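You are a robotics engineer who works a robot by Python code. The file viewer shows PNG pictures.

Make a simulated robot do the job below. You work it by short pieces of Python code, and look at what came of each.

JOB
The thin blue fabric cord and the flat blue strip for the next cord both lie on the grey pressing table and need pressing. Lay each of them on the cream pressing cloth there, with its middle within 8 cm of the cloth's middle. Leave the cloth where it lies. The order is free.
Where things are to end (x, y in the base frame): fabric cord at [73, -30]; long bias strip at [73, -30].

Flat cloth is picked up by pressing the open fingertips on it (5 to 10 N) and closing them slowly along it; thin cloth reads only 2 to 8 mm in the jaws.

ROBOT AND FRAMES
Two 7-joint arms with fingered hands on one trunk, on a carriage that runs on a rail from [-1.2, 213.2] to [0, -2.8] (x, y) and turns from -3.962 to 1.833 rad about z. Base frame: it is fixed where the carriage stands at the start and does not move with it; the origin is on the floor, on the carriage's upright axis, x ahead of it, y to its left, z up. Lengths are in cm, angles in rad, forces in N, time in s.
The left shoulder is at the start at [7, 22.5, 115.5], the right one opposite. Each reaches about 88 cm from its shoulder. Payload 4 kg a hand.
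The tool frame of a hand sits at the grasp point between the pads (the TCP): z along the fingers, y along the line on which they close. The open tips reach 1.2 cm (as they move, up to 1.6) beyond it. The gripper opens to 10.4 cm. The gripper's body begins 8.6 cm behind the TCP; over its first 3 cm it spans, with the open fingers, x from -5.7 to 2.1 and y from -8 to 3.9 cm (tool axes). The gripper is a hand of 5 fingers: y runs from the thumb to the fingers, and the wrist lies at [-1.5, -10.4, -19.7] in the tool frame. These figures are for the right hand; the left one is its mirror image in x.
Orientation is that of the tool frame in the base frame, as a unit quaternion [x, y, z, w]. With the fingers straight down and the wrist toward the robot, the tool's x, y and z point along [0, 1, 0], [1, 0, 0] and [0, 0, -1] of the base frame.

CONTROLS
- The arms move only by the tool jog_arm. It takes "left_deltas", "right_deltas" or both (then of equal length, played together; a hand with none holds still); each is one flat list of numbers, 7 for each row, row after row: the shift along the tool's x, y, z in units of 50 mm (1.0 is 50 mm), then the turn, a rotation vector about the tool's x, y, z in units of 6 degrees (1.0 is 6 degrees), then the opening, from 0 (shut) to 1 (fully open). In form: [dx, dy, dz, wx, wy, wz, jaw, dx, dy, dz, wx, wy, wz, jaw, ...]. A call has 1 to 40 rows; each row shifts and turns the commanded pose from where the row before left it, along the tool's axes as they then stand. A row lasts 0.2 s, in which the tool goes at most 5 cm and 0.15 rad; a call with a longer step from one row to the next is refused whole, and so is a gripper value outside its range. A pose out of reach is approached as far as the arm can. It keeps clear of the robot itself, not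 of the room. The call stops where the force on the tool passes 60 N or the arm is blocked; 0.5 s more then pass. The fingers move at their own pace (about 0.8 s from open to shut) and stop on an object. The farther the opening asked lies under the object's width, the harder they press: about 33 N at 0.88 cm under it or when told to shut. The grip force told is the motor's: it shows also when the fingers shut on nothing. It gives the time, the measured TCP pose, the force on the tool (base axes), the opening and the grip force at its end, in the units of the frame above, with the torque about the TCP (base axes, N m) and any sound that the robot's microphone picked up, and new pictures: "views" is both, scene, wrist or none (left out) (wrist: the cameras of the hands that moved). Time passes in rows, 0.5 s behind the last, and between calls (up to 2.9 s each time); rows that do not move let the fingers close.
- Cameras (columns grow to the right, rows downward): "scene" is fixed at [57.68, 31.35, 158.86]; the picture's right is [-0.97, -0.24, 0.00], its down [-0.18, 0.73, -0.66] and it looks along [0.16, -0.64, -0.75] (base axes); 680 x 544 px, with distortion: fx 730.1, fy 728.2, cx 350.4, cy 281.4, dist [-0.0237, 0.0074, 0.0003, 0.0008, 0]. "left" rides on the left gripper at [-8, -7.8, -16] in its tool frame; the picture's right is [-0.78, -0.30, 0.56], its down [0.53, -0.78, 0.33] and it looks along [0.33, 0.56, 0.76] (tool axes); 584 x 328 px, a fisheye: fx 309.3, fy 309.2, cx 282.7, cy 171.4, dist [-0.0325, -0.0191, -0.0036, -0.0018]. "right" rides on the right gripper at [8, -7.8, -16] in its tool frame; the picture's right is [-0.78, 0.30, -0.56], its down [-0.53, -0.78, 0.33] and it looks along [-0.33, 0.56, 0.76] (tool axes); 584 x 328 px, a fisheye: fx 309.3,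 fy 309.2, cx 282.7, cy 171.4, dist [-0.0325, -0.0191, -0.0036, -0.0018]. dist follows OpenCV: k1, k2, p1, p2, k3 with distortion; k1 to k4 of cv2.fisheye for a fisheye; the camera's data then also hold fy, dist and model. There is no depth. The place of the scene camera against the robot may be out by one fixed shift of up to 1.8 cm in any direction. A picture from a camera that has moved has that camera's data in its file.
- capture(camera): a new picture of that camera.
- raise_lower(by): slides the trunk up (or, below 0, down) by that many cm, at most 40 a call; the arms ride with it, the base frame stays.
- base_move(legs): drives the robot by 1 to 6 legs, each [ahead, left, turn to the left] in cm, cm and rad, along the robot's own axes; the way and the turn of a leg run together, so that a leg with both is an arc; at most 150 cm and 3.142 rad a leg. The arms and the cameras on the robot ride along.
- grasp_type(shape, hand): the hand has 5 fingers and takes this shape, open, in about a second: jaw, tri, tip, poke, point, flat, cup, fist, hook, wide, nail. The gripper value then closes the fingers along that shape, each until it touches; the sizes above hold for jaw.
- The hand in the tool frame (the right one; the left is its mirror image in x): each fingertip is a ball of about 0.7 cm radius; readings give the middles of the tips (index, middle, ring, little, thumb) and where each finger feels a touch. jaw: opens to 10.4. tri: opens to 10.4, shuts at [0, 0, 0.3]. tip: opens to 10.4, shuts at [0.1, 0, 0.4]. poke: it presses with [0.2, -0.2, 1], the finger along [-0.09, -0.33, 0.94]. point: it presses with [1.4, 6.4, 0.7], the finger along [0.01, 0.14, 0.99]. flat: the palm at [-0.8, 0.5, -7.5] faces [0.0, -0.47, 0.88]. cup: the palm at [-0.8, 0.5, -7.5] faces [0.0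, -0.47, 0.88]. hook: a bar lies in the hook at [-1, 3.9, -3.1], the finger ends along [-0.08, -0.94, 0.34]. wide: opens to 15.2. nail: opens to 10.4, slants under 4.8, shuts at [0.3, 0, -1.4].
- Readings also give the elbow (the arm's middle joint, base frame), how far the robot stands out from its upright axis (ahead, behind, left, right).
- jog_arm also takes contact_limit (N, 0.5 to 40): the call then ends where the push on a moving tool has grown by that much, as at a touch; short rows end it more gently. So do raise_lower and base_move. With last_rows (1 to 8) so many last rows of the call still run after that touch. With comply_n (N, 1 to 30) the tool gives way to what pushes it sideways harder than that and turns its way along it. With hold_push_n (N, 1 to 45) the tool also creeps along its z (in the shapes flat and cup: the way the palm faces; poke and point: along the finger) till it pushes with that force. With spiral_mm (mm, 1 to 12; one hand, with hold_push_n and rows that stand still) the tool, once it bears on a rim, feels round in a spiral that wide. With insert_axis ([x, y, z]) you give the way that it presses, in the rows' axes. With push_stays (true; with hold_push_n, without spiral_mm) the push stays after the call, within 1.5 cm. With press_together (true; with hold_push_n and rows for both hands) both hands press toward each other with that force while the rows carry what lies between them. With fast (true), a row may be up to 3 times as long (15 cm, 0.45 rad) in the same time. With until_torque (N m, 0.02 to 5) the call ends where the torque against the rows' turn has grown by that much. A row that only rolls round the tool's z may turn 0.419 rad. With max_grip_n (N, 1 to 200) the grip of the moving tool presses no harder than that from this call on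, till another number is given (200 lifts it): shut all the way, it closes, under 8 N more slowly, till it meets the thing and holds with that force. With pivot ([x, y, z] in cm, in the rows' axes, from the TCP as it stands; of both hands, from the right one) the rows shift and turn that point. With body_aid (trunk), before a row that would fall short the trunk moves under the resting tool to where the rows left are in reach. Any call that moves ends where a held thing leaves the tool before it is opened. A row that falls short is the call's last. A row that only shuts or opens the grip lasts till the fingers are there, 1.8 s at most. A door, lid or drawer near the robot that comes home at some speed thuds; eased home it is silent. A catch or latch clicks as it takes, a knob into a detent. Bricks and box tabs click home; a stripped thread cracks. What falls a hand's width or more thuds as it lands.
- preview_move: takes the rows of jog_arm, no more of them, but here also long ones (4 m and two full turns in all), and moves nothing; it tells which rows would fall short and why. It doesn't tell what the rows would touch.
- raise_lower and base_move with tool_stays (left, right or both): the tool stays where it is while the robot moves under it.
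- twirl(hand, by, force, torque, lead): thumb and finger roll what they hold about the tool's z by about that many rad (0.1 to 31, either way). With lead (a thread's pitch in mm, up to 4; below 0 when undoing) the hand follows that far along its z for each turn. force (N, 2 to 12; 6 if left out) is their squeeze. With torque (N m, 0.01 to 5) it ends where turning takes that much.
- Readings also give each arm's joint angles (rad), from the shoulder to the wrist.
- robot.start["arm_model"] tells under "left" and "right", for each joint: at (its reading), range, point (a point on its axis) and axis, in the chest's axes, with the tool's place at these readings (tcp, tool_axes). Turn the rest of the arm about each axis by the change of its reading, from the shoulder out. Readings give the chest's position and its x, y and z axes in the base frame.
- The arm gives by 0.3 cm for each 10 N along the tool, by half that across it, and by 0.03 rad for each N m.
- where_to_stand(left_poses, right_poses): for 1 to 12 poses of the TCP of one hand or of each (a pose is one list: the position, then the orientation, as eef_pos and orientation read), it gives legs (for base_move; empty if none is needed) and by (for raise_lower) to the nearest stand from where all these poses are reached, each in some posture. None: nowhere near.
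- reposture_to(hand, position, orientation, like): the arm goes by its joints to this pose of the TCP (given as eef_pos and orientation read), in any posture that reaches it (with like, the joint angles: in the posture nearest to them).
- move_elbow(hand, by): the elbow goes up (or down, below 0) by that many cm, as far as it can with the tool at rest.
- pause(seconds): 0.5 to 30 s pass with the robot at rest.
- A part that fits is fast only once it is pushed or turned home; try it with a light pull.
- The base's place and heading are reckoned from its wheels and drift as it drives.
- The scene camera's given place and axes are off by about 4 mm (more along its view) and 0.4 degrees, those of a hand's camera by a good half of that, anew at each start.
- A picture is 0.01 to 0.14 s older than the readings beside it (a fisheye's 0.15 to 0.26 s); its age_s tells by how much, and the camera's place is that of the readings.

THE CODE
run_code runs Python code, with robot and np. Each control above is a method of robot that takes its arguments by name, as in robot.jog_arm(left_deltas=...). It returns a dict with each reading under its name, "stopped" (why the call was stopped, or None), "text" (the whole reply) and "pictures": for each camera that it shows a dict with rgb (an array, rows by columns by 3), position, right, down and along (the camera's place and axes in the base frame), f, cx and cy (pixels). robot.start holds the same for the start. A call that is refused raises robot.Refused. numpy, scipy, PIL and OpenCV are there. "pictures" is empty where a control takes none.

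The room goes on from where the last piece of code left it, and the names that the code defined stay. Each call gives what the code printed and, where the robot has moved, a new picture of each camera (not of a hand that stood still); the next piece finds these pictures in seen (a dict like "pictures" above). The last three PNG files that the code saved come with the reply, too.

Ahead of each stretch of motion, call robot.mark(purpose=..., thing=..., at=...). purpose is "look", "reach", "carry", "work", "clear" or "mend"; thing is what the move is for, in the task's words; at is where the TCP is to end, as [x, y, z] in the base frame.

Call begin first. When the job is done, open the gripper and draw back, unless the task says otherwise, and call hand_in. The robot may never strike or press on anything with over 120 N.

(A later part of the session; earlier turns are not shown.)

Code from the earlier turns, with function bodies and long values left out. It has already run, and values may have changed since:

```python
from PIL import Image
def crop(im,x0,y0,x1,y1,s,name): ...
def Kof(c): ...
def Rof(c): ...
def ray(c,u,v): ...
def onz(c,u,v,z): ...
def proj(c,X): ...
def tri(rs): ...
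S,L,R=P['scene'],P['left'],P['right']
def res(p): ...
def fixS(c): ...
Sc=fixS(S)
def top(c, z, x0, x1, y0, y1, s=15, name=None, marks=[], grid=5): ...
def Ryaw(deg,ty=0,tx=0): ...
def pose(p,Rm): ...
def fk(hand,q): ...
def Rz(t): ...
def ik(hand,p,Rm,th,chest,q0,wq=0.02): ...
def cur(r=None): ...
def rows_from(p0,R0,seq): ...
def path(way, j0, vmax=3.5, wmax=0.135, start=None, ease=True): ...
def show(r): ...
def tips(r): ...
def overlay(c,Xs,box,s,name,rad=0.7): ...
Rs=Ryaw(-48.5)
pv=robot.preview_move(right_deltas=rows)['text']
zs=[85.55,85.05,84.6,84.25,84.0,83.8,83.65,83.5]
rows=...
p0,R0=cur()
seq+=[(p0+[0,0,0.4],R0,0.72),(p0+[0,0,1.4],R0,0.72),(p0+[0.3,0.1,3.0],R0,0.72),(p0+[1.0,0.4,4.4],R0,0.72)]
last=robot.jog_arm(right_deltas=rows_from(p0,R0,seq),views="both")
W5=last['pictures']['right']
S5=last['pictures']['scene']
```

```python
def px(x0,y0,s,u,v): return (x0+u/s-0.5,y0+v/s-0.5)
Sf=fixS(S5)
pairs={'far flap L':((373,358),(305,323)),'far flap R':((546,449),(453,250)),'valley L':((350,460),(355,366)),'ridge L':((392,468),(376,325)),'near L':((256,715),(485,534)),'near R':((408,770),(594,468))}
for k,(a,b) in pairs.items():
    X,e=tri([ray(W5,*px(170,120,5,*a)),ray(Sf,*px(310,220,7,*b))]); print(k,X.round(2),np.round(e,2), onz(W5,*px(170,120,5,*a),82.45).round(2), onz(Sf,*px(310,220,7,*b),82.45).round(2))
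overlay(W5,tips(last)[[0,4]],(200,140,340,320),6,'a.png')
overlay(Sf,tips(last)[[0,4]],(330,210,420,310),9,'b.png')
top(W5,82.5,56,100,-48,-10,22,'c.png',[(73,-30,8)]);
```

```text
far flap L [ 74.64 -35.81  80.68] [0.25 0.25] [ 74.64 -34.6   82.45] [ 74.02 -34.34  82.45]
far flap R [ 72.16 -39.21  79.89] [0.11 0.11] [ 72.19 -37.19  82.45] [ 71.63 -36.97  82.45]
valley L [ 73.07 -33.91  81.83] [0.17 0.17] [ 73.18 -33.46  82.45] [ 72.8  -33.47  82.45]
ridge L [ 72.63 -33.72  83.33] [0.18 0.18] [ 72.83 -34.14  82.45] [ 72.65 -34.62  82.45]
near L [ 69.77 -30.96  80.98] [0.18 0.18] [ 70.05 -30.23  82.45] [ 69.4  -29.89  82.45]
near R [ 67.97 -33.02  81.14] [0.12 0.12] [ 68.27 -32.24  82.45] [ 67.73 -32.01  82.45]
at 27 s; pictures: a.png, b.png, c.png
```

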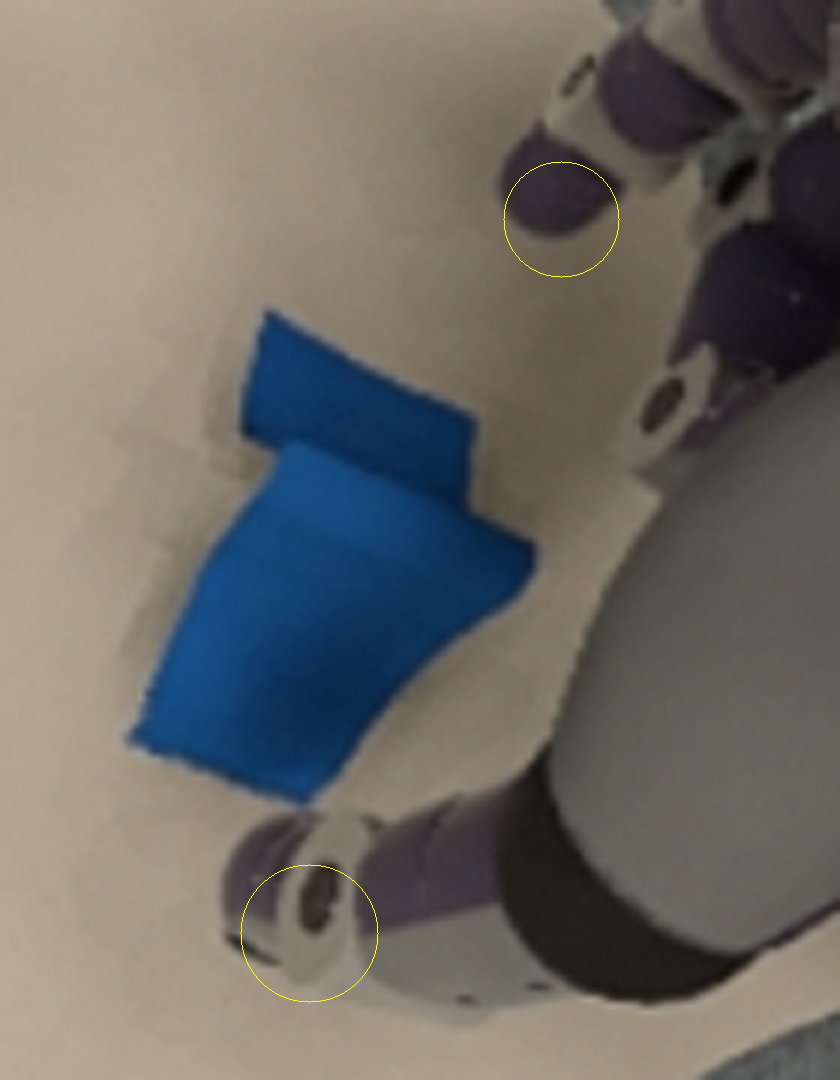

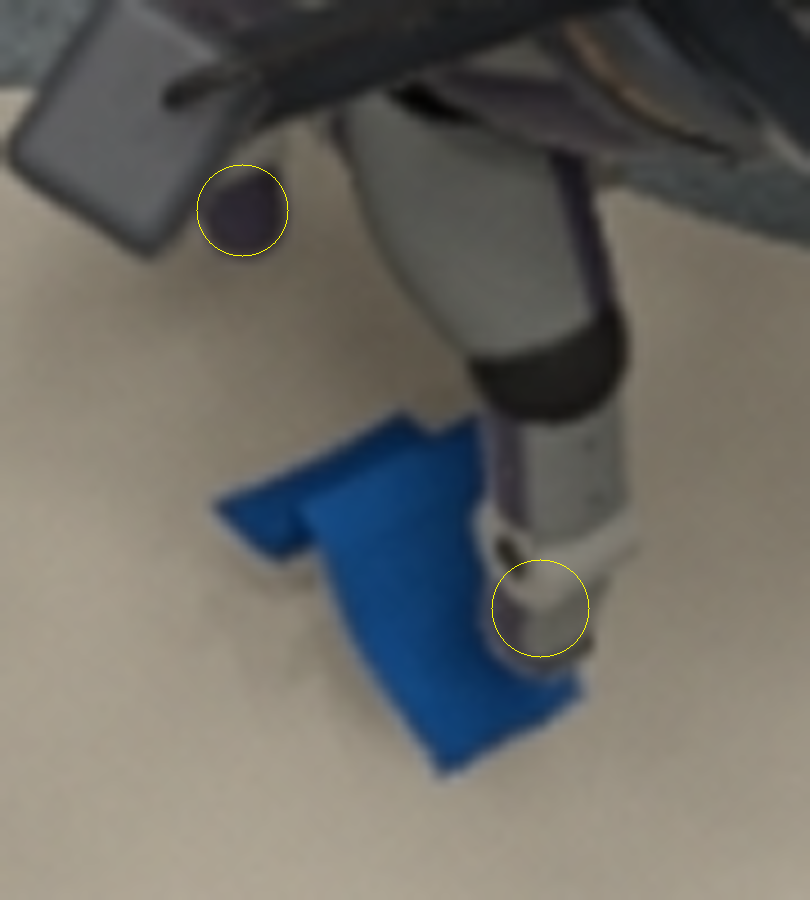

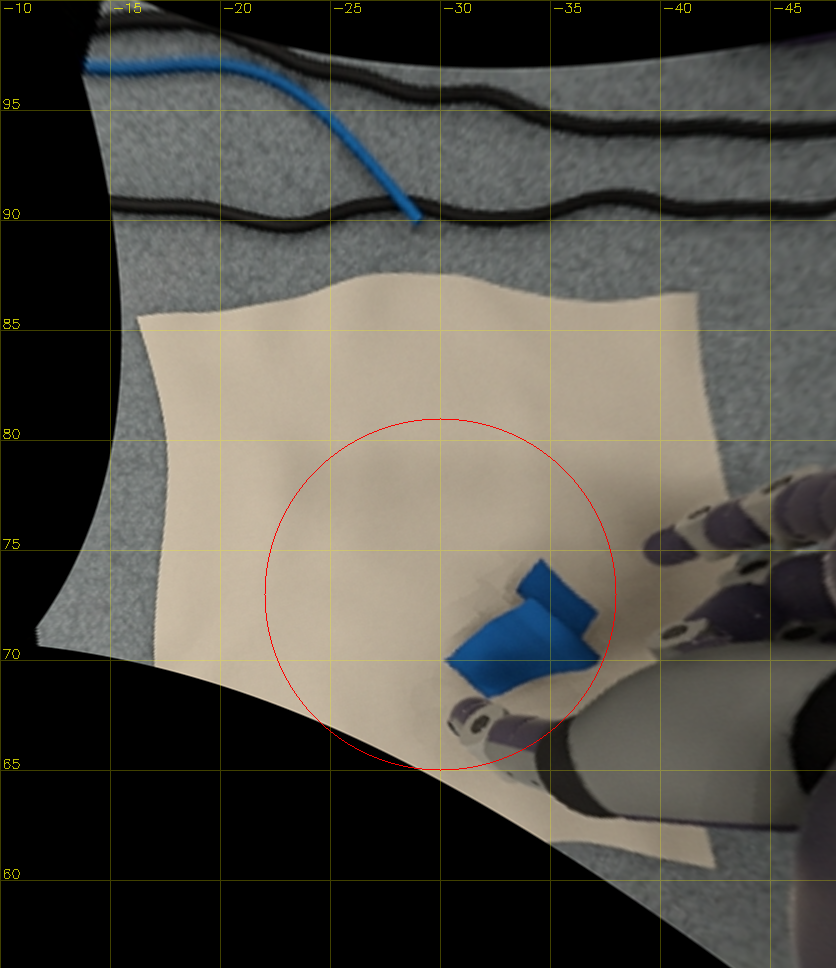

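```python
def fixW(c):
    c=dict(c); c['position']=np.array(c['position'])+0.13*np.array(c['right'])+0.42*np.array(c['down']); return c
for k,(a,b) in pairs.items():
    X,e=tri([ray(fixW(W5),*px(170,120,5,*a)),ray(Sf,*px(310,220,7,*b))]); print(k,X.round(2),np.round(e,2), onz(fixW(W5),*px(170,120,5,*a),82.5).round(2))
robot.mark(purpose="mend",thing="long bias strip",at=[70.8,-33.55,83.4])
p0,R0=cur(); Rs=Ryaw(-48.5)
seq=[([70.9,-32.5,87.6],Rs,0.55),([70.85,-33.0,86.9],Rs,0.40),([70.8,-33.45,86.1],Rs,0.34),([70.8,-33.55,85.4],Rs,0.34),([70.8,-33.55,84.7],Rs,0.34),([70.8,-33.55,84.2],Rs,0.34),([70.8,-33.55,83.9],Rs,0.34),([70.8,-33.55,83.7],Rs,0.34)]
last=robot.jog_arm(right_deltas=rows_from(p0,R0,seq),views="both"); show(last)
crop(last['pictures']['right']['rgb'],190,120,360,310,5,'a.png')
crop(last['pictures']['scene']['rgb'],310,220,440,330,7,'b.png')
```

```text
far flap L [ 74.29 -35.22  81.43] [0.05 0.05] [ 74.19 -34.53  82.5 ]
far flap R [ 71.77 -37.74  81.63] [0.01 0.01] [ 71.75 -37.1   82.5 ]
valley L [ 72.75 -33.3   82.65] [0.02 0.02] [ 72.74 -33.4   82.5 ]
ridge L [ 72.3  -32.99  84.28] [0. 0.] [ 72.39 -34.07  82.5 ]
near L [ 69.54 -30.56  81.62] [0.01 0.01] [ 69.62 -30.18  82.5 ]
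near R [ 67.78 -32.45  81.96] [0.02 0.02] [ 67.86 -32.18  82.5 ]
stopped None
time 29.1
right_eef_pos [70.93, -33.6, 83.67]
right_orientation [0.935, 0.355, -0.002, -0.002]
right_wrist_force [0.5, -0.2, 0.8]
right_ft_torque [-0.02, 0.0, 0.05]
right_width 3.38
right_grip_force 0.0
right_fingertips [[0.09, 2.43, 0.38], [-0.83, -0.43, -4.73], [-2.51, -0.67, -5.49], [-3.61, -0.8, -6.14], [-0.09, -2.52, 0.31]]
right_joint angles [0.524, 2.021, -1.445, 1.705, -2.108, 0.756, -1.148]
right_elbow [42.13, -33.46, 127.2]
chest position [-0.07, 0.03, 115.57]
["right joints allow a turn about the tool's z of"]
at 29 s; pictures: scene, right, a.png, b.png
```

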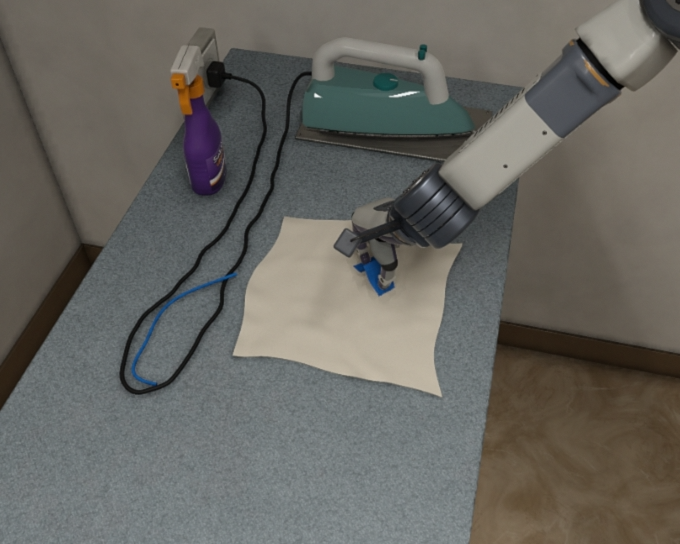

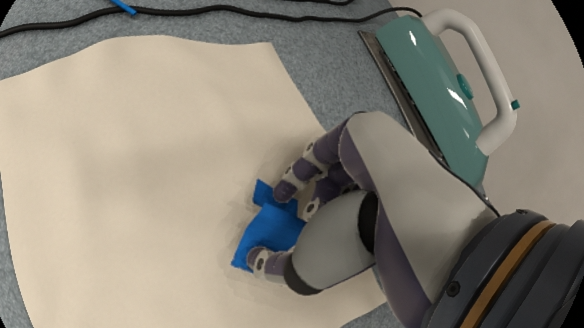

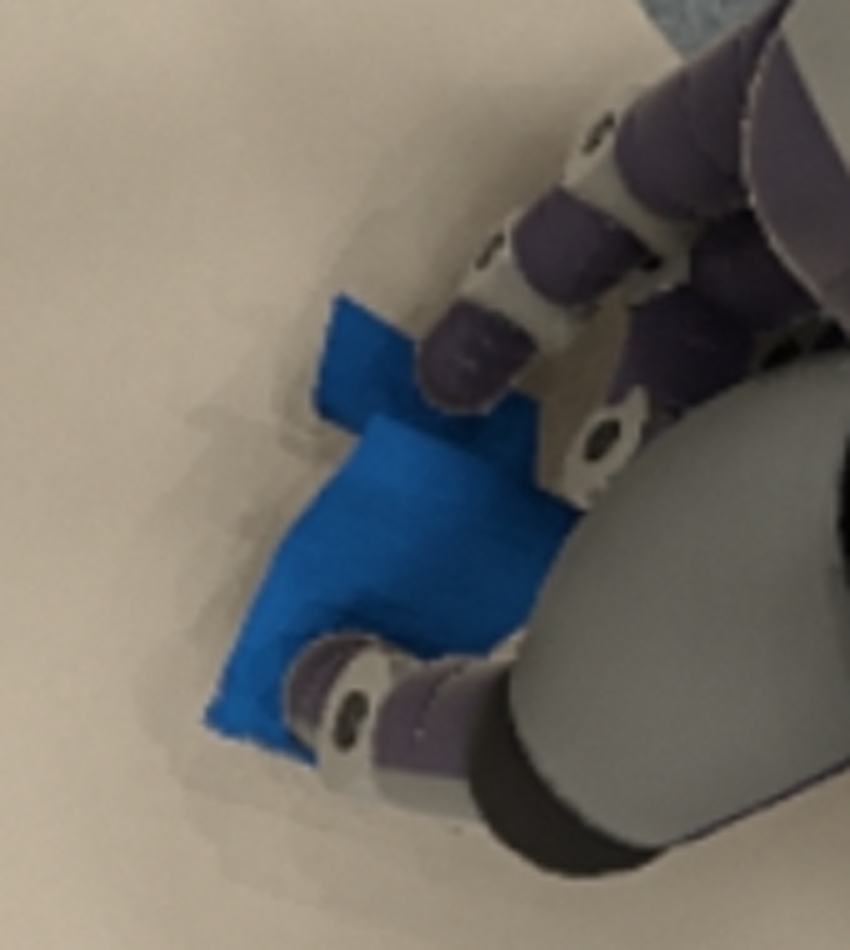

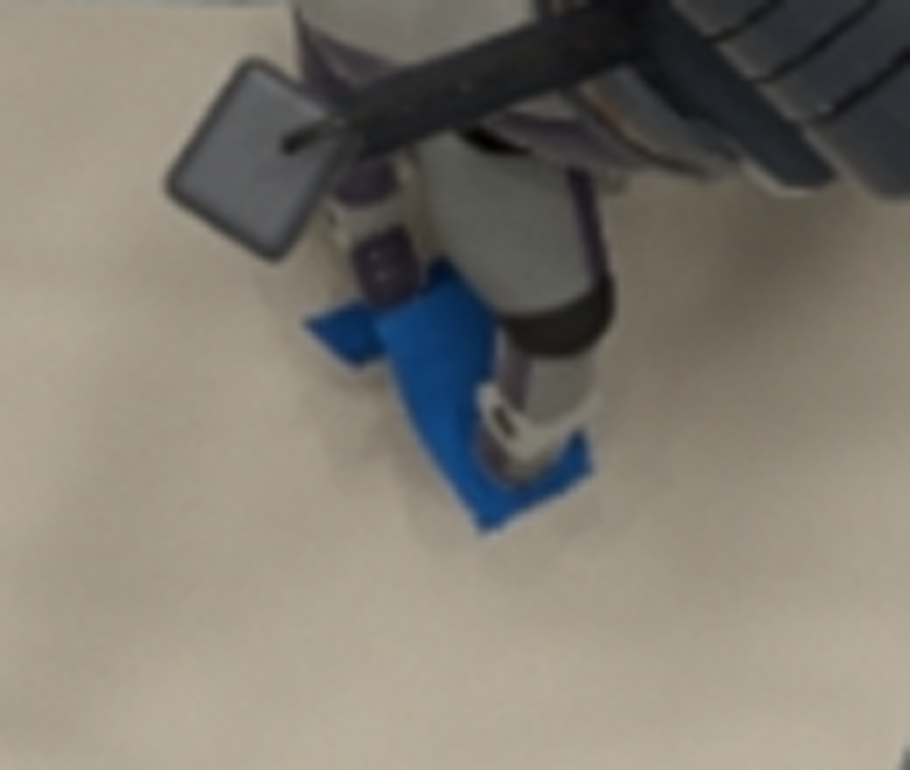

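```python
robot.mark(purpose="mend",thing="long bias strip",at=[70.9,-33.6,83.3])
js=[0.34]*4+list(np.linspace(0.34,0.63,8)[1:])
rows=[]
for j in js: rows+=[0,0,0,0,0,0,float(j)]
last=robot.jog_arm(right_deltas=rows,hold_push_n=3.5,views="both"); show(last)
crop(last['pictures']['right']['rgb'],190,120,360,320,5,'a.png')
crop(last['pictures']['scene']['rgb'],310,220,440,330,7,'b.png')
```

```text
stopped None
time 32.3
right_eef_pos [70.92, -33.55, 83.12]
right_orientation [0.935, 0.355, -0.002, 0.0]
right_wrist_force [1.1, -0.7, 4.0]
right_ft_torque [0.01, -0.03, 0.0]
right_width 6.88
right_grip_force 0.0
right_fingertips [[0.1, 4.36, 0.39], [-0.83, -0.43, -4.73], [-2.51, -0.67, -5.49], [-3.61, -0.8, -6.14], [-0.04, -3.96, 0.29]]
right_joint angles [0.524, 2.011, -1.452, 1.7, -2.122, 0.752, -1.131]
right_elbow [42.97, -33.24, 126.72]
chest position [-0.11, 0.05, 115.57]
['left_mean force', 'right_mean force', "right joints allow a turn about the tool's z of"]
at 32 s; pictures: scene, right, a.png, b.png
```

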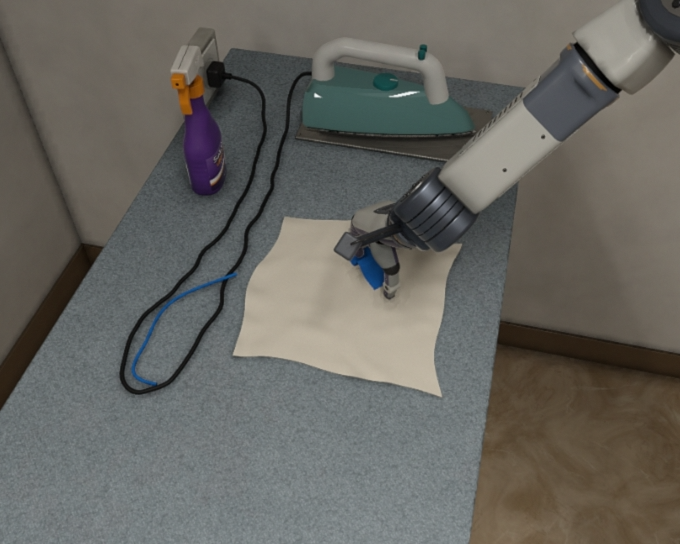

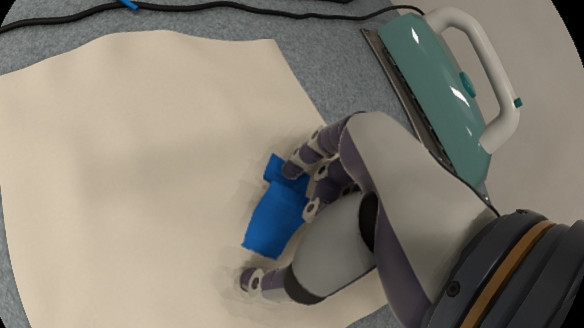

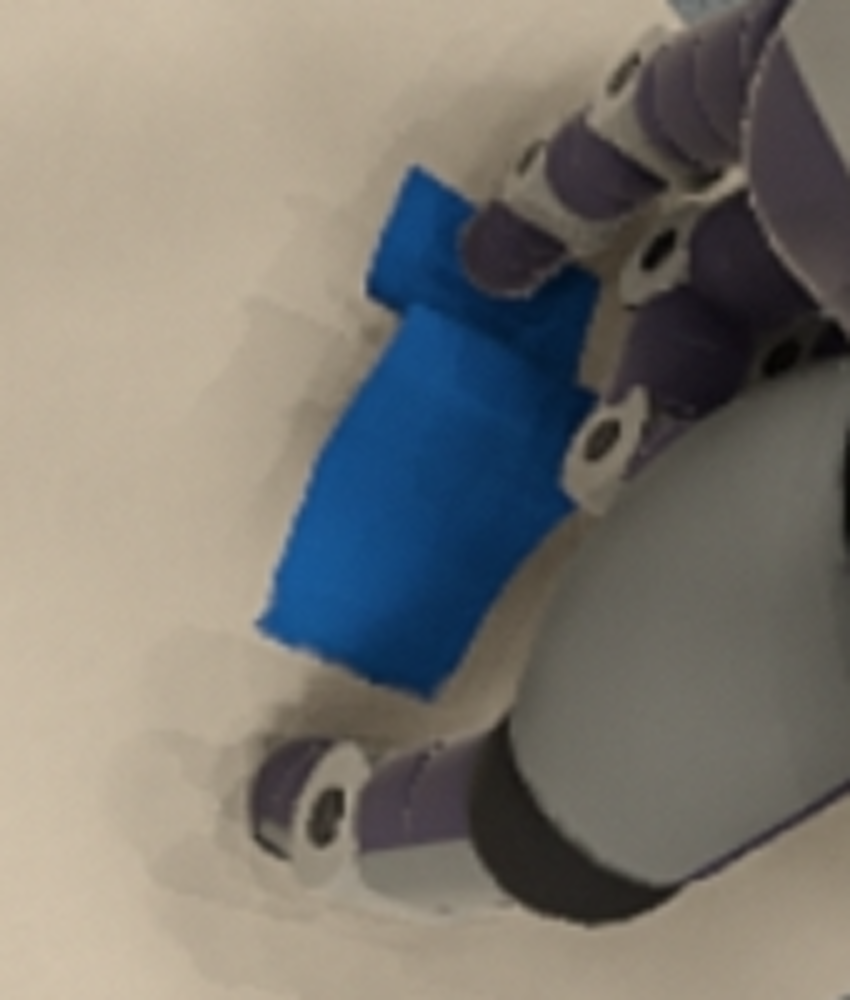

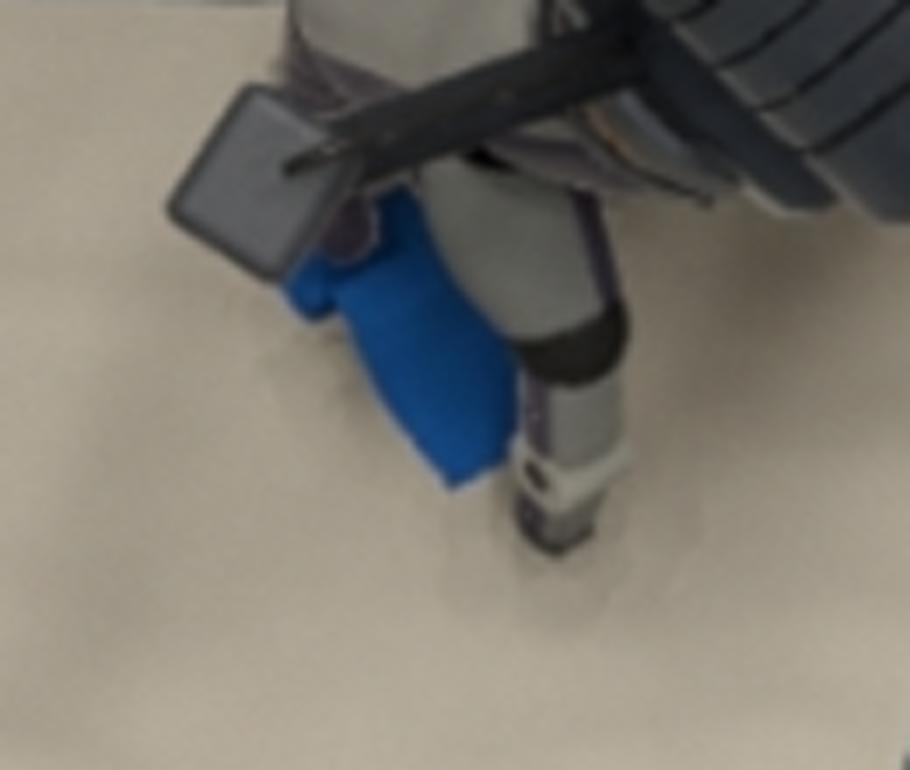

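```python
W6=fixW(last['pictures']['right']); S6=fixS(last['pictures']['scene'])
for k,(a,b) in {'valley L':((367,292),(312,322)),'ridge L':((412,306),(335,292)),'near L':((257,625),(453,491))}.items():
    X,e=tri([ray(W6,*px(190,120,5,*a)),ray(S6,*px(310,220,7,*b))]); print(k,X.round(2),np.round(e,2), onz(W6,*px(190,120,5,*a),82.4).round(2))
for k,a in {'far L':(416,165),'far R':(601,283),'near R':(430,700)}.items(): print(k,onz(W6,*px(190,120,5,*a),82.4).round(2))
print(tips(last).round(2)); print(last['text'])
d=np.abs(S6['rgb'].astype(int)-S['rgb'].astype(int)).clip(0,80)*3
crop(d.astype(np.uint8),210,190,490,420,4,'a.png')
c=robot.capture(camera='right'); crop(c['pictures']['right']['rgb'],225,140,325,300,7,'b.png')
```

```text
valley L [ 74.1  -35.02  81.72] [0.05 0.05] [ 74.04 -34.5   82.4 ]
ridge L [ 73.5  -34.43  83.36] [0.06 0.06] [ 73.67 -35.12  82.4 ]
near L [ 70.42 -31.53  81.51] [0.06 0.06] [ 70.52 -31.02  82.4 ]
far L [ 75.59 -36.16  82.4 ]
far R [ 73.1  -38.63  82.4 ]
near R [ 68.71 -32.91  82.4 ]
[[ 73.89 -36.75  82.72]
 [ 70.03 -33.77  87.85]
 [ 68.62 -34.71  88.62]
 [ 67.71 -35.34  89.27]
 [ 68.26 -30.61  82.84]]
time: 32.3
left_eef_pos: [23.9, 46.5, 101.68]
left_orientation: [0.334, 0.943, 0.0, 0.001]
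left_wrist_force: [0.5, 0.2, 0.6]
left_mean force: [0.09, -0.05, 0.06]
left_ft_torque: [-0.02, -0.01, -0.01]
left_width: 10.35
left_grip_force: 0.0
left_shape: jaw
left_fingertips: [[-0.6, 5.82, 0.34], [1.17, 5.93, 0.42], [2.76, 6.0, -0.01], [4.37, 5.71, -1.85], [0.04, -5.92, 0.22]]
left_joint angles: [1.655, 0.719, -1.477, 2.126, 1.066, -1.553, 1.391]
left_elbow: [-12.26, 53.78, 117.84]
right_eef_pos: [70.92, -33.55, 83.12]
right_orientation: [0.935, 0.355, -0.002, 0.0]
right_wrist_force: [1.1, -0.7, 4.0]
right_mean force: [-0.03, 0.3, 2.24]
right_ft_torque: [0.01, -0.03, 0.0]
right_width: 6.88
right_grip_force: 0.0
right_shape: tip
right_fingertips: [[0.1, 4.36, 0.39], [-0.83, -0.43, -4.73], [-2.51, -0.67, -5.49], [-3.61, -0.8, -6.14], [-0.04, -3.96, 0.29]]
right_joint angles: [0.524, 2.011, -1.452, 1.7, -2.122, 0.752, -1.131]
right_elbow: [42.97, -33.24, 126.72]
right joints allow a turn about the tool's z of: [2.443, -2.443]
trunk travel left (down, up): [-65.0, 29.0]
robot x, y, heading: [-0.14, 0.08, 0.888]
stands out: [189.7, 27.2, 159.1, 82.1]
chest position: [-0.11, 0.05, 115.57]
chest axes: [[0.6306, 0.7761, 0.0001], [-0.7761, 0.6306, -0.0004], [-0.0004, 0.0001, 1.0]]
at 32 s; pictures: a.png, b.png
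```

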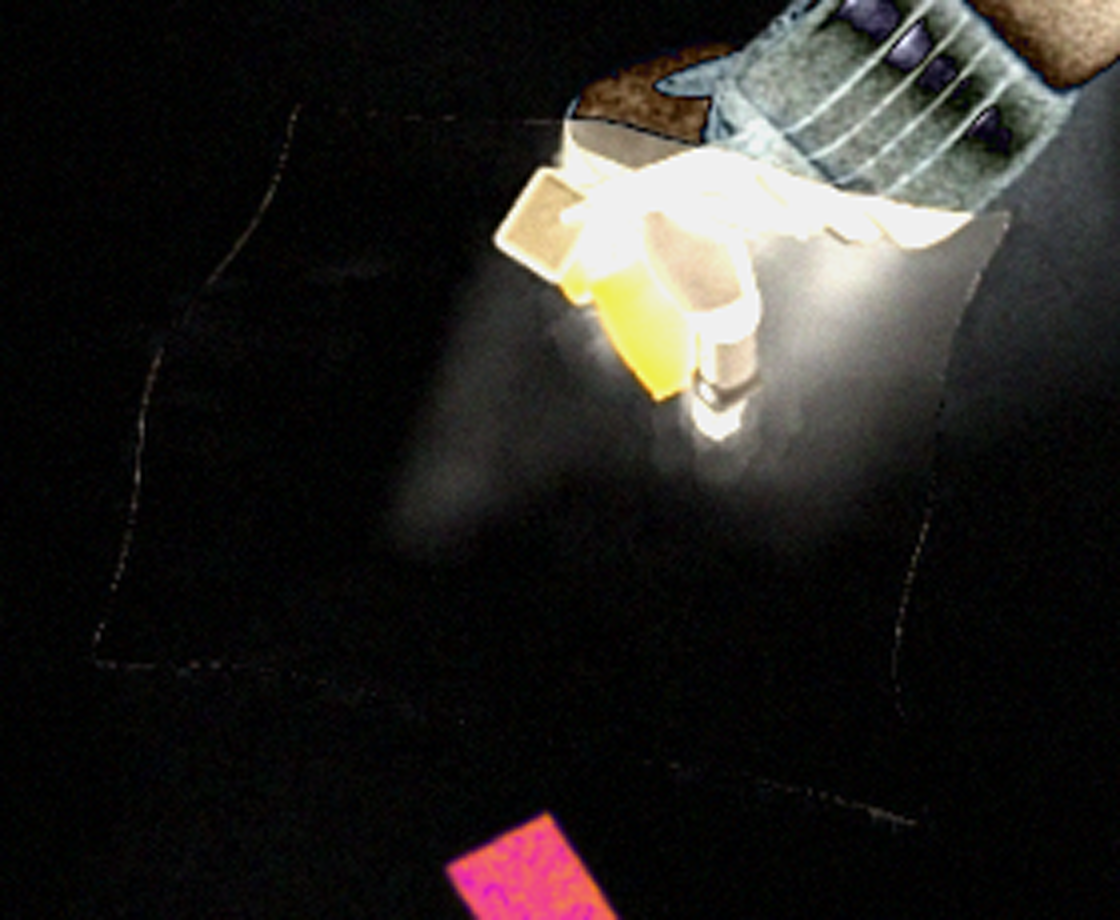

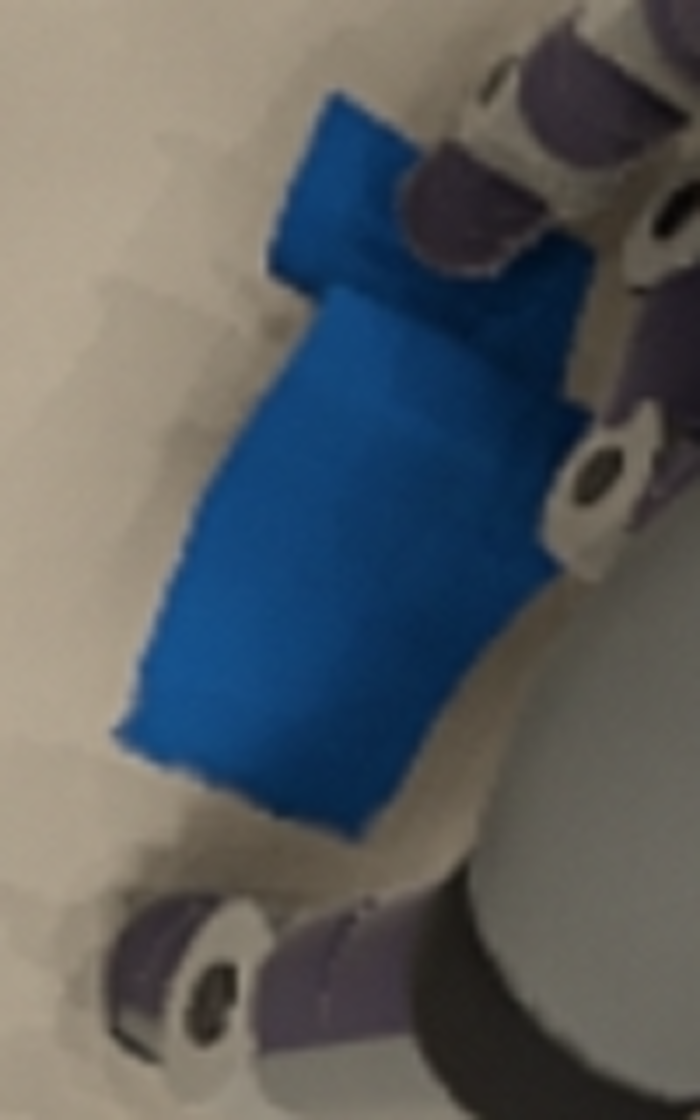

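```python
robot.mark(purpose="mend",thing="long bias strip",at=[70.15,-32.85,83.15])
p0,R0=cur(); Rs=Ryaw(-48.5)
seq=[([70.92,-33.55,83.7],Rs,0.63),([70.92,-33.55,84.7],Rs,0.63),([70.95,-33.6,85.6],Rs,0.55),([71.0,-33.75,86.1],Rs,0.35),([71.05,-33.9,86.1],Rs,0.15),([71.1,-33.95,85.9],Rs,0.11),([71.1,-33.95,85.5],Rs,0.11),
([71.05,-33.9,85.0],Rs,0.11),([70.8,-33.6,84.6],Rs,0.11),([70.5,-33.25,84.2],Rs,0.11),([70.25,-32.95,83.85],Rs,0.11),([70.15,-32.85,83.55],Rs,0.11),([70.15,-32.85,83.3],Rs,0.11),([70.15,-32.85,83.1],Rs,0.11)]
last=robot.jog_arm(right_deltas=rows_from(p0,R0,seq),views="both"); show(last)
crop(last['pictures']['right']['rgb'],190,120,360,320,5,'a.png')
crop(last['pictures']['scene']['rgb'],310,220,440,330,7,'b.png')
```

```text
stopped None
time 35.3
right_eef_pos [70.14, -32.75, 83.27]
right_orientation [0.935, 0.355, -0.001, -0.001]
right_wrist_force [1.1, -0.4, 4.7]
right_ft_torque [-0.05, -0.05, 0.02]
right_width 0.98
right_grip_force 0.2
right_fingertips [[0.11, 1.22, 0.39], [-0.83, -0.43, -4.73], [-2.43, -0.69, -5.66], [-3.68, -0.79, -6.22], [-0.02, -1.29, 0.31]]
right_joint angles [0.513, 2.021, -1.443, 1.742, -2.147, 0.768, -1.093]
right_elbow [42.2, -33.7, 127.32]
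chest position [-0.12, 0.05, 115.52]
["right joints allow a turn about the tool's z of"]
at 35 s; pictures: scene, right, a.png, b.png
```

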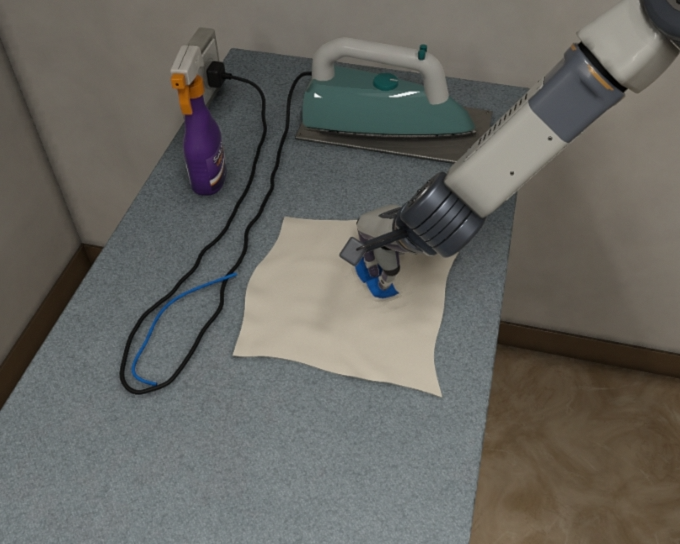

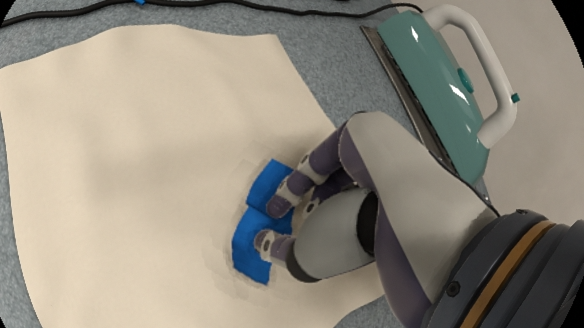

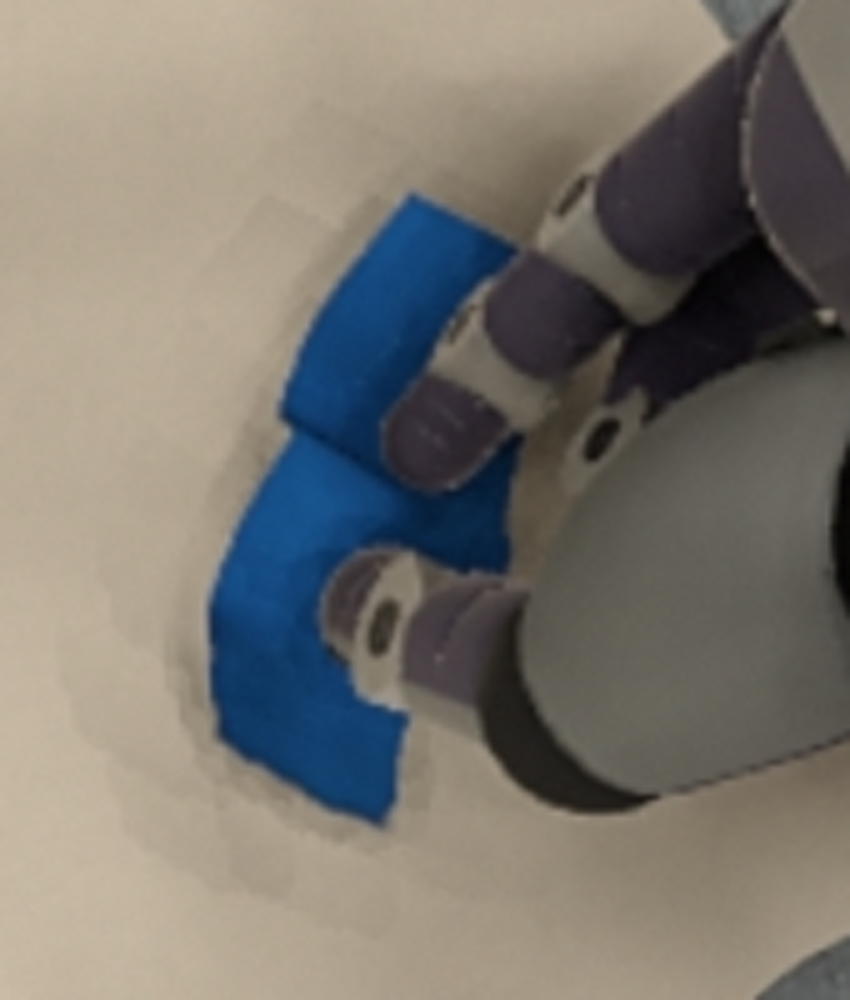

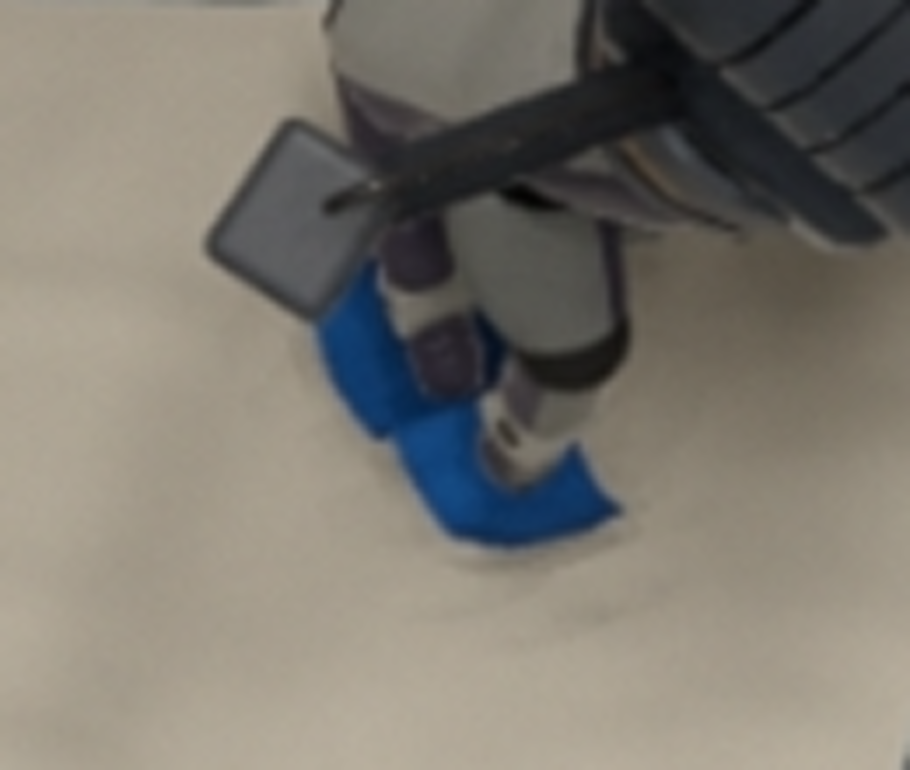

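```python
def bluemask(im):
    im=im.astype(int); return (im[...,2]-im[...,0]>45)&(im[...,2]-im[...,1]>18)&(im[...,1]>im[...,0]+12)
def trace(c,z,box,kind='blue',s=20):
    x0,x1,y0,y1=box
    im=top(c,z,x0,x1,y0,y1,s,grid=0)
    m=bluemask(im) if kind=='blue' else (im.max(2)<50)&(im.max(2)>3)
    r_,c_=np.nonzero(m); return np.stack([x1-r_/s,y1-c_/s],1)
W5f=fixW(W5)
for z in (82.3,82.6):
  for nm,c in (('scene',Sc),('wrist',W5f)):
    B=trace(c,z,(87,99,-31,-20))
    print(z,nm,[(x,round(float(B[np.abs(B[:,0]-x)<0.1,1].mean()),2)) for x in (90,91,92,93,94,95)])
a=top(Sc,82.35,86,101,-34,-17,36,grid=1); b=top(W5f,82.35,86,101,-34,-17,36,grid=1)
Image.fromarray(np.hstack([a,b])).save('a.png')
```

```text
82.3 scene [(90, -28.59), (91, -27.72), (92, -26.82), (93, -25.93), (94, -24.99), (95, -23.84)]
82.3 wrist [(90, -28.8), (91, -27.97), (92, -27.12), (93, -26.23), (94, -25.31), (95, -24.19)]
82.6 scene [(90, -28.24), (91, -27.37), (92, -26.47), (93, -25.56), (94, -24.61), (95, -23.45)]
82.6 wrist [(90, -28.5), (91, -27.65), (92, -26.79), (93, -25.88), (94, -24.91), (95, -23.73)]
at 35 s; pictures: a.png
```

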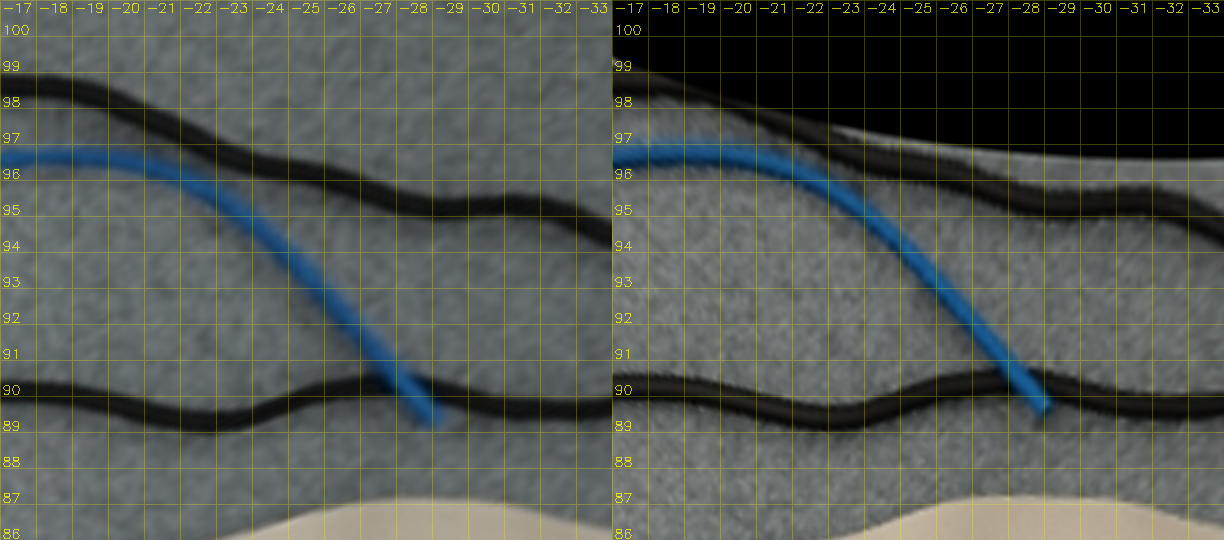

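```python
Rc=Ryaw(-47,8)
rows=path([([70.2,-32.7,85.6],Ryaw(-48.5),0.11),([73.5,-31.8,88.5],Ryaw(-48.3,1),0.11),([88.5,-27.3,88.8],Ryaw(-47,7),0.17),([92.7,-26.1,86.0],Rc,0.17)],0.11,vmax=2.8)
rr=np.array(rows).reshape(-1,7); rr[:5,6]=0.11; rr[5:,6]=0.17; rows=[float(a) for a in rr.ravel()]
print(len(rows)//7); pv=robot.preview_move(right_deltas=rows)['text']; print(pv)
if 'every row is in reach' in pv:
    robot.mark(purpose="reach",thing="fabric cord",at=[92.8,-26.05,83.1])
    last=robot.jog_arm(right_deltas=rows,views="both"); show(last)
    W7=fixW(last['pictures']['right']); S7=fixS(last['pictures']['scene'])
    overlay(W7,tips(last)[[0,4]],(170,130,360,320),5,'a.png')
    overlay(S7,tips(last)[[0,4]],(150,200,280,330),7,'b.png')
    a=top(Sc,82.35,86,101,-34,-17,36,grid=1); b=top(W7,82.35,86,101,-34,-17,36,grid=1)
    Image.fromarray(np.hstack([a,b])).save('c.png')
```

```text
12
every row is in reach
right fingertips at the last pose, as now bent (base frame): [[93.6, -26.9, 85.3], [91.3, -26.9, 90.2], [89.8, -27.9, 90.9], [88.8, -28.7, 91.3], [91.8, -25.2, 85.4]]
stopped None
time 38.1
right_eef_pos [92.78, -26.13, 85.64]
right_orientation [0.928, 0.367, 0.065, -0.027]
right_wrist_force [-0.5, -0.4, -0.3]
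right_ft_torque [0.0, 0.01, -0.06]
right_width 1.75
right_grip_force 0.1
right_fingertips [[-0.02, 1.43, 0.42], [-0.83, -0.43, -4.73], [-2.43, -0.69, -5.66], [-3.68, -0.79, -6.22], [-0.09, -1.63, 0.27]]
right_joint angles [0.684, 1.4, -0.82, 0.754, -2.136, 0.984, -1.866]
right_elbow [51.12, -25.52, 110.84]
chest position [0.01, -0.02, 115.59]
["right joints allow a turn about the tool's z of"]
at 38 s; pictures: scene, right, a.png, b.png, c.png
```

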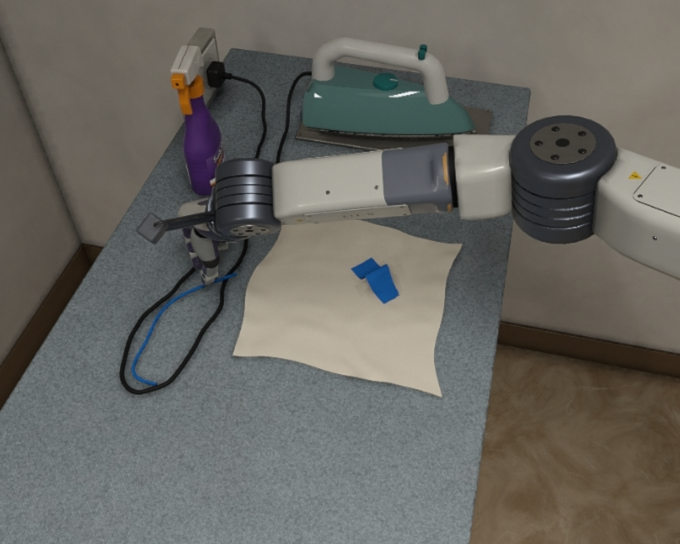

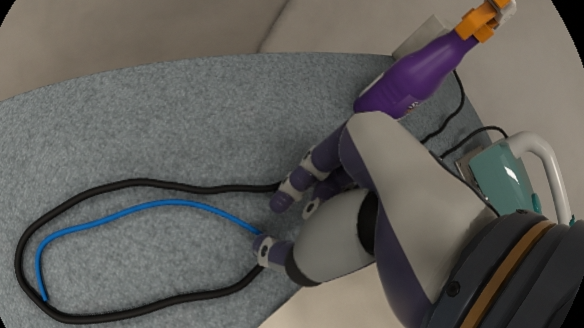

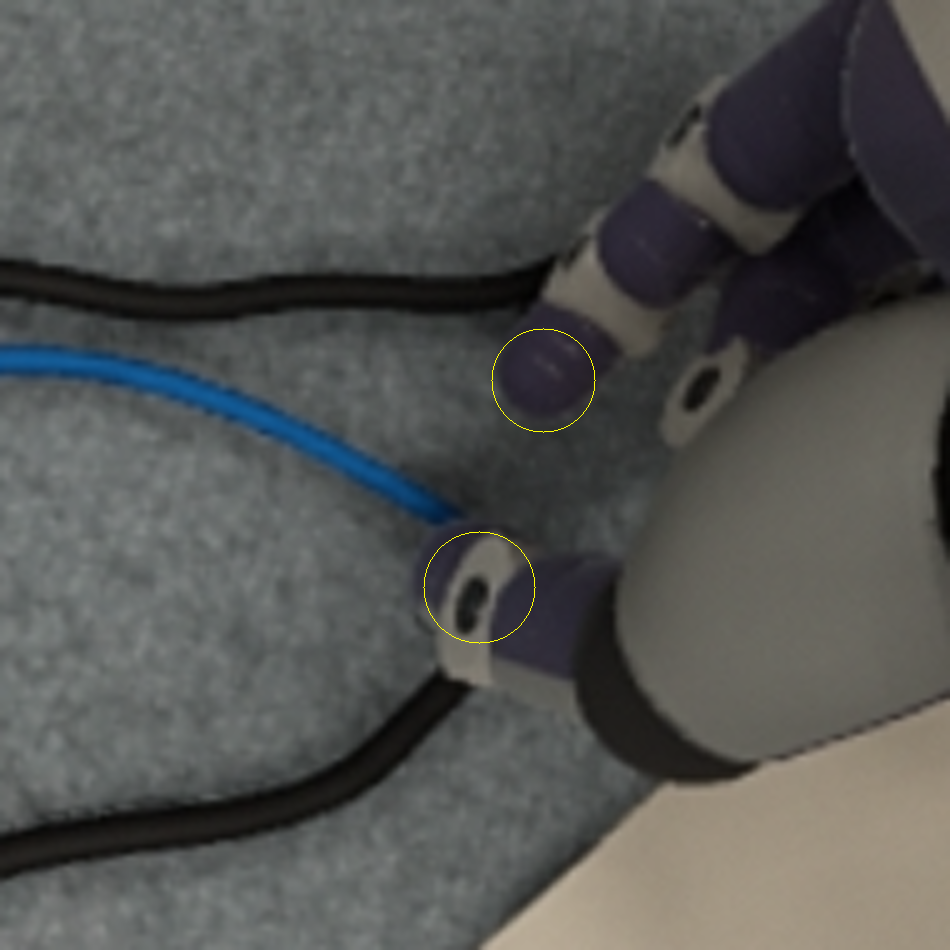

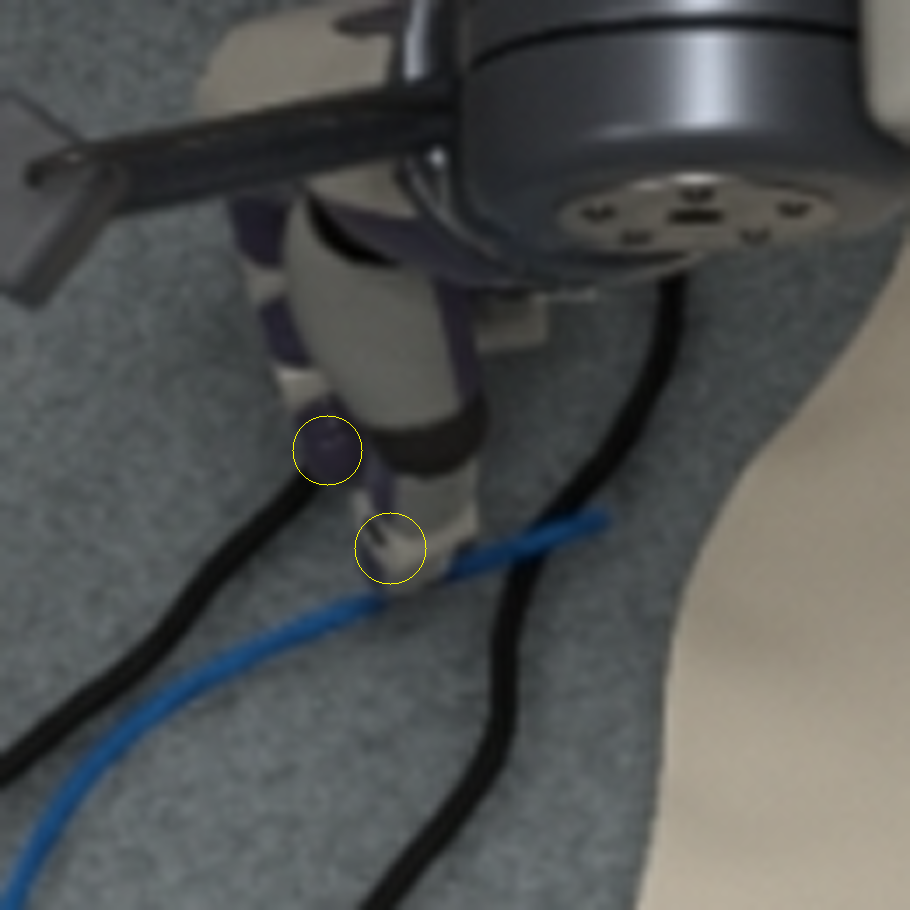

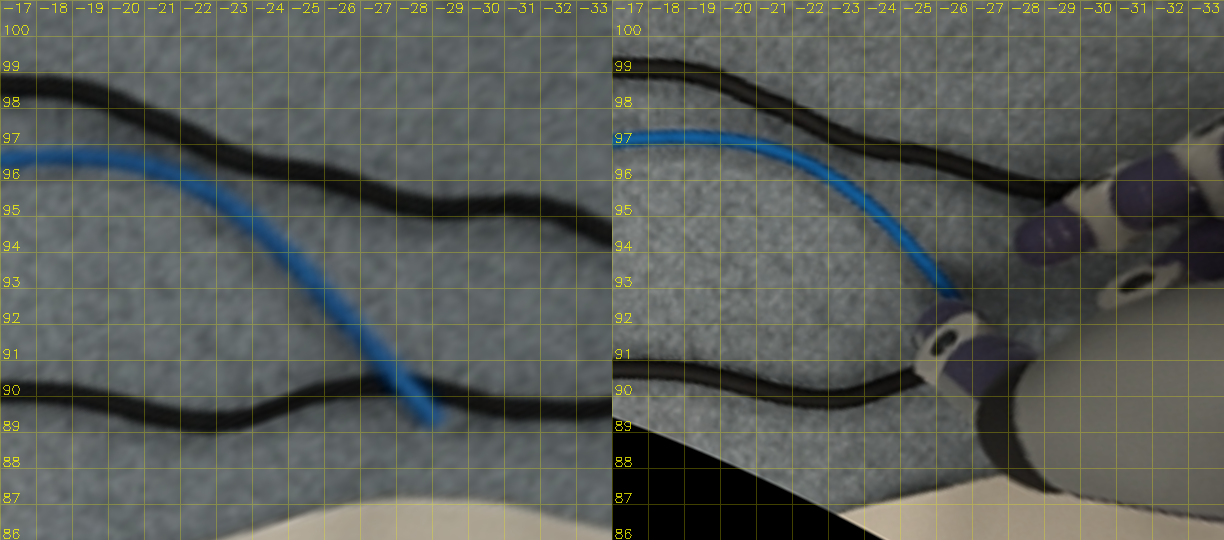

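```python
p0,R0=cur()
zs=[85.2,84.75,84.3,83.9,83.6,83.35,83.15,83.0,82.85,82.7,82.55,82.4]
seq=[([92.78+min(1,(i+1)/3)*0.35,-26.13+min(1,(i+1)/3)*0.08,z],Rc,0.17) for i,z in enumerate(zs)]
robot.mark(purpose="reach",thing="fabric cord",at=[93.13,-26.05,83.0])
last=robot.jog_arm(right_deltas=rows_from(p0,R0,seq),contact_limit=3,views="both"); show(last)
W8=fixW(last['pictures']['right']); S8=fixS(last['pictures']['scene'])
overlay(W8,tips(last)[[0,4]],(170,130,360,320),5,'a.png')
overlay(S8,tips(last)[[0,4]],(150,200,280,330),7,'b.png')
```

```text
stopped stopped in row 11 (right hand): the force on the tool changed by as much as was asked; the commanded pose now lies on the row's line, as far along as the tool got
time 40.7
right_eef_pos [93.03, -26.05, 83.22]
right_orientation [0.928, 0.367, 0.066, -0.027]
right_wrist_force [1.0, -0.1, 1.5]
right_ft_torque [0.03, -0.03, 0.01]
right_width 1.82
right_grip_force 0.0
right_fingertips [[-0.02, 1.43, 0.42], [-0.83, -0.43, -4.73], [-2.43, -0.69, -5.66], [-3.68, -0.79, -6.22], [-0.04, -1.74, 0.24]]
right_joint angles [0.684, 1.344, -0.829, 0.681, -2.15, 0.937, -1.873]
right_elbow [51.55, -24.42, 109.73]
chest position [-0.04, -0.01, 115.59]
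['right_touch', "right joints allow a turn about the tool's z of", 'stopped in row 11 (right hand)']
at 41 s; pictures: scene, right, a.png, b.png
```

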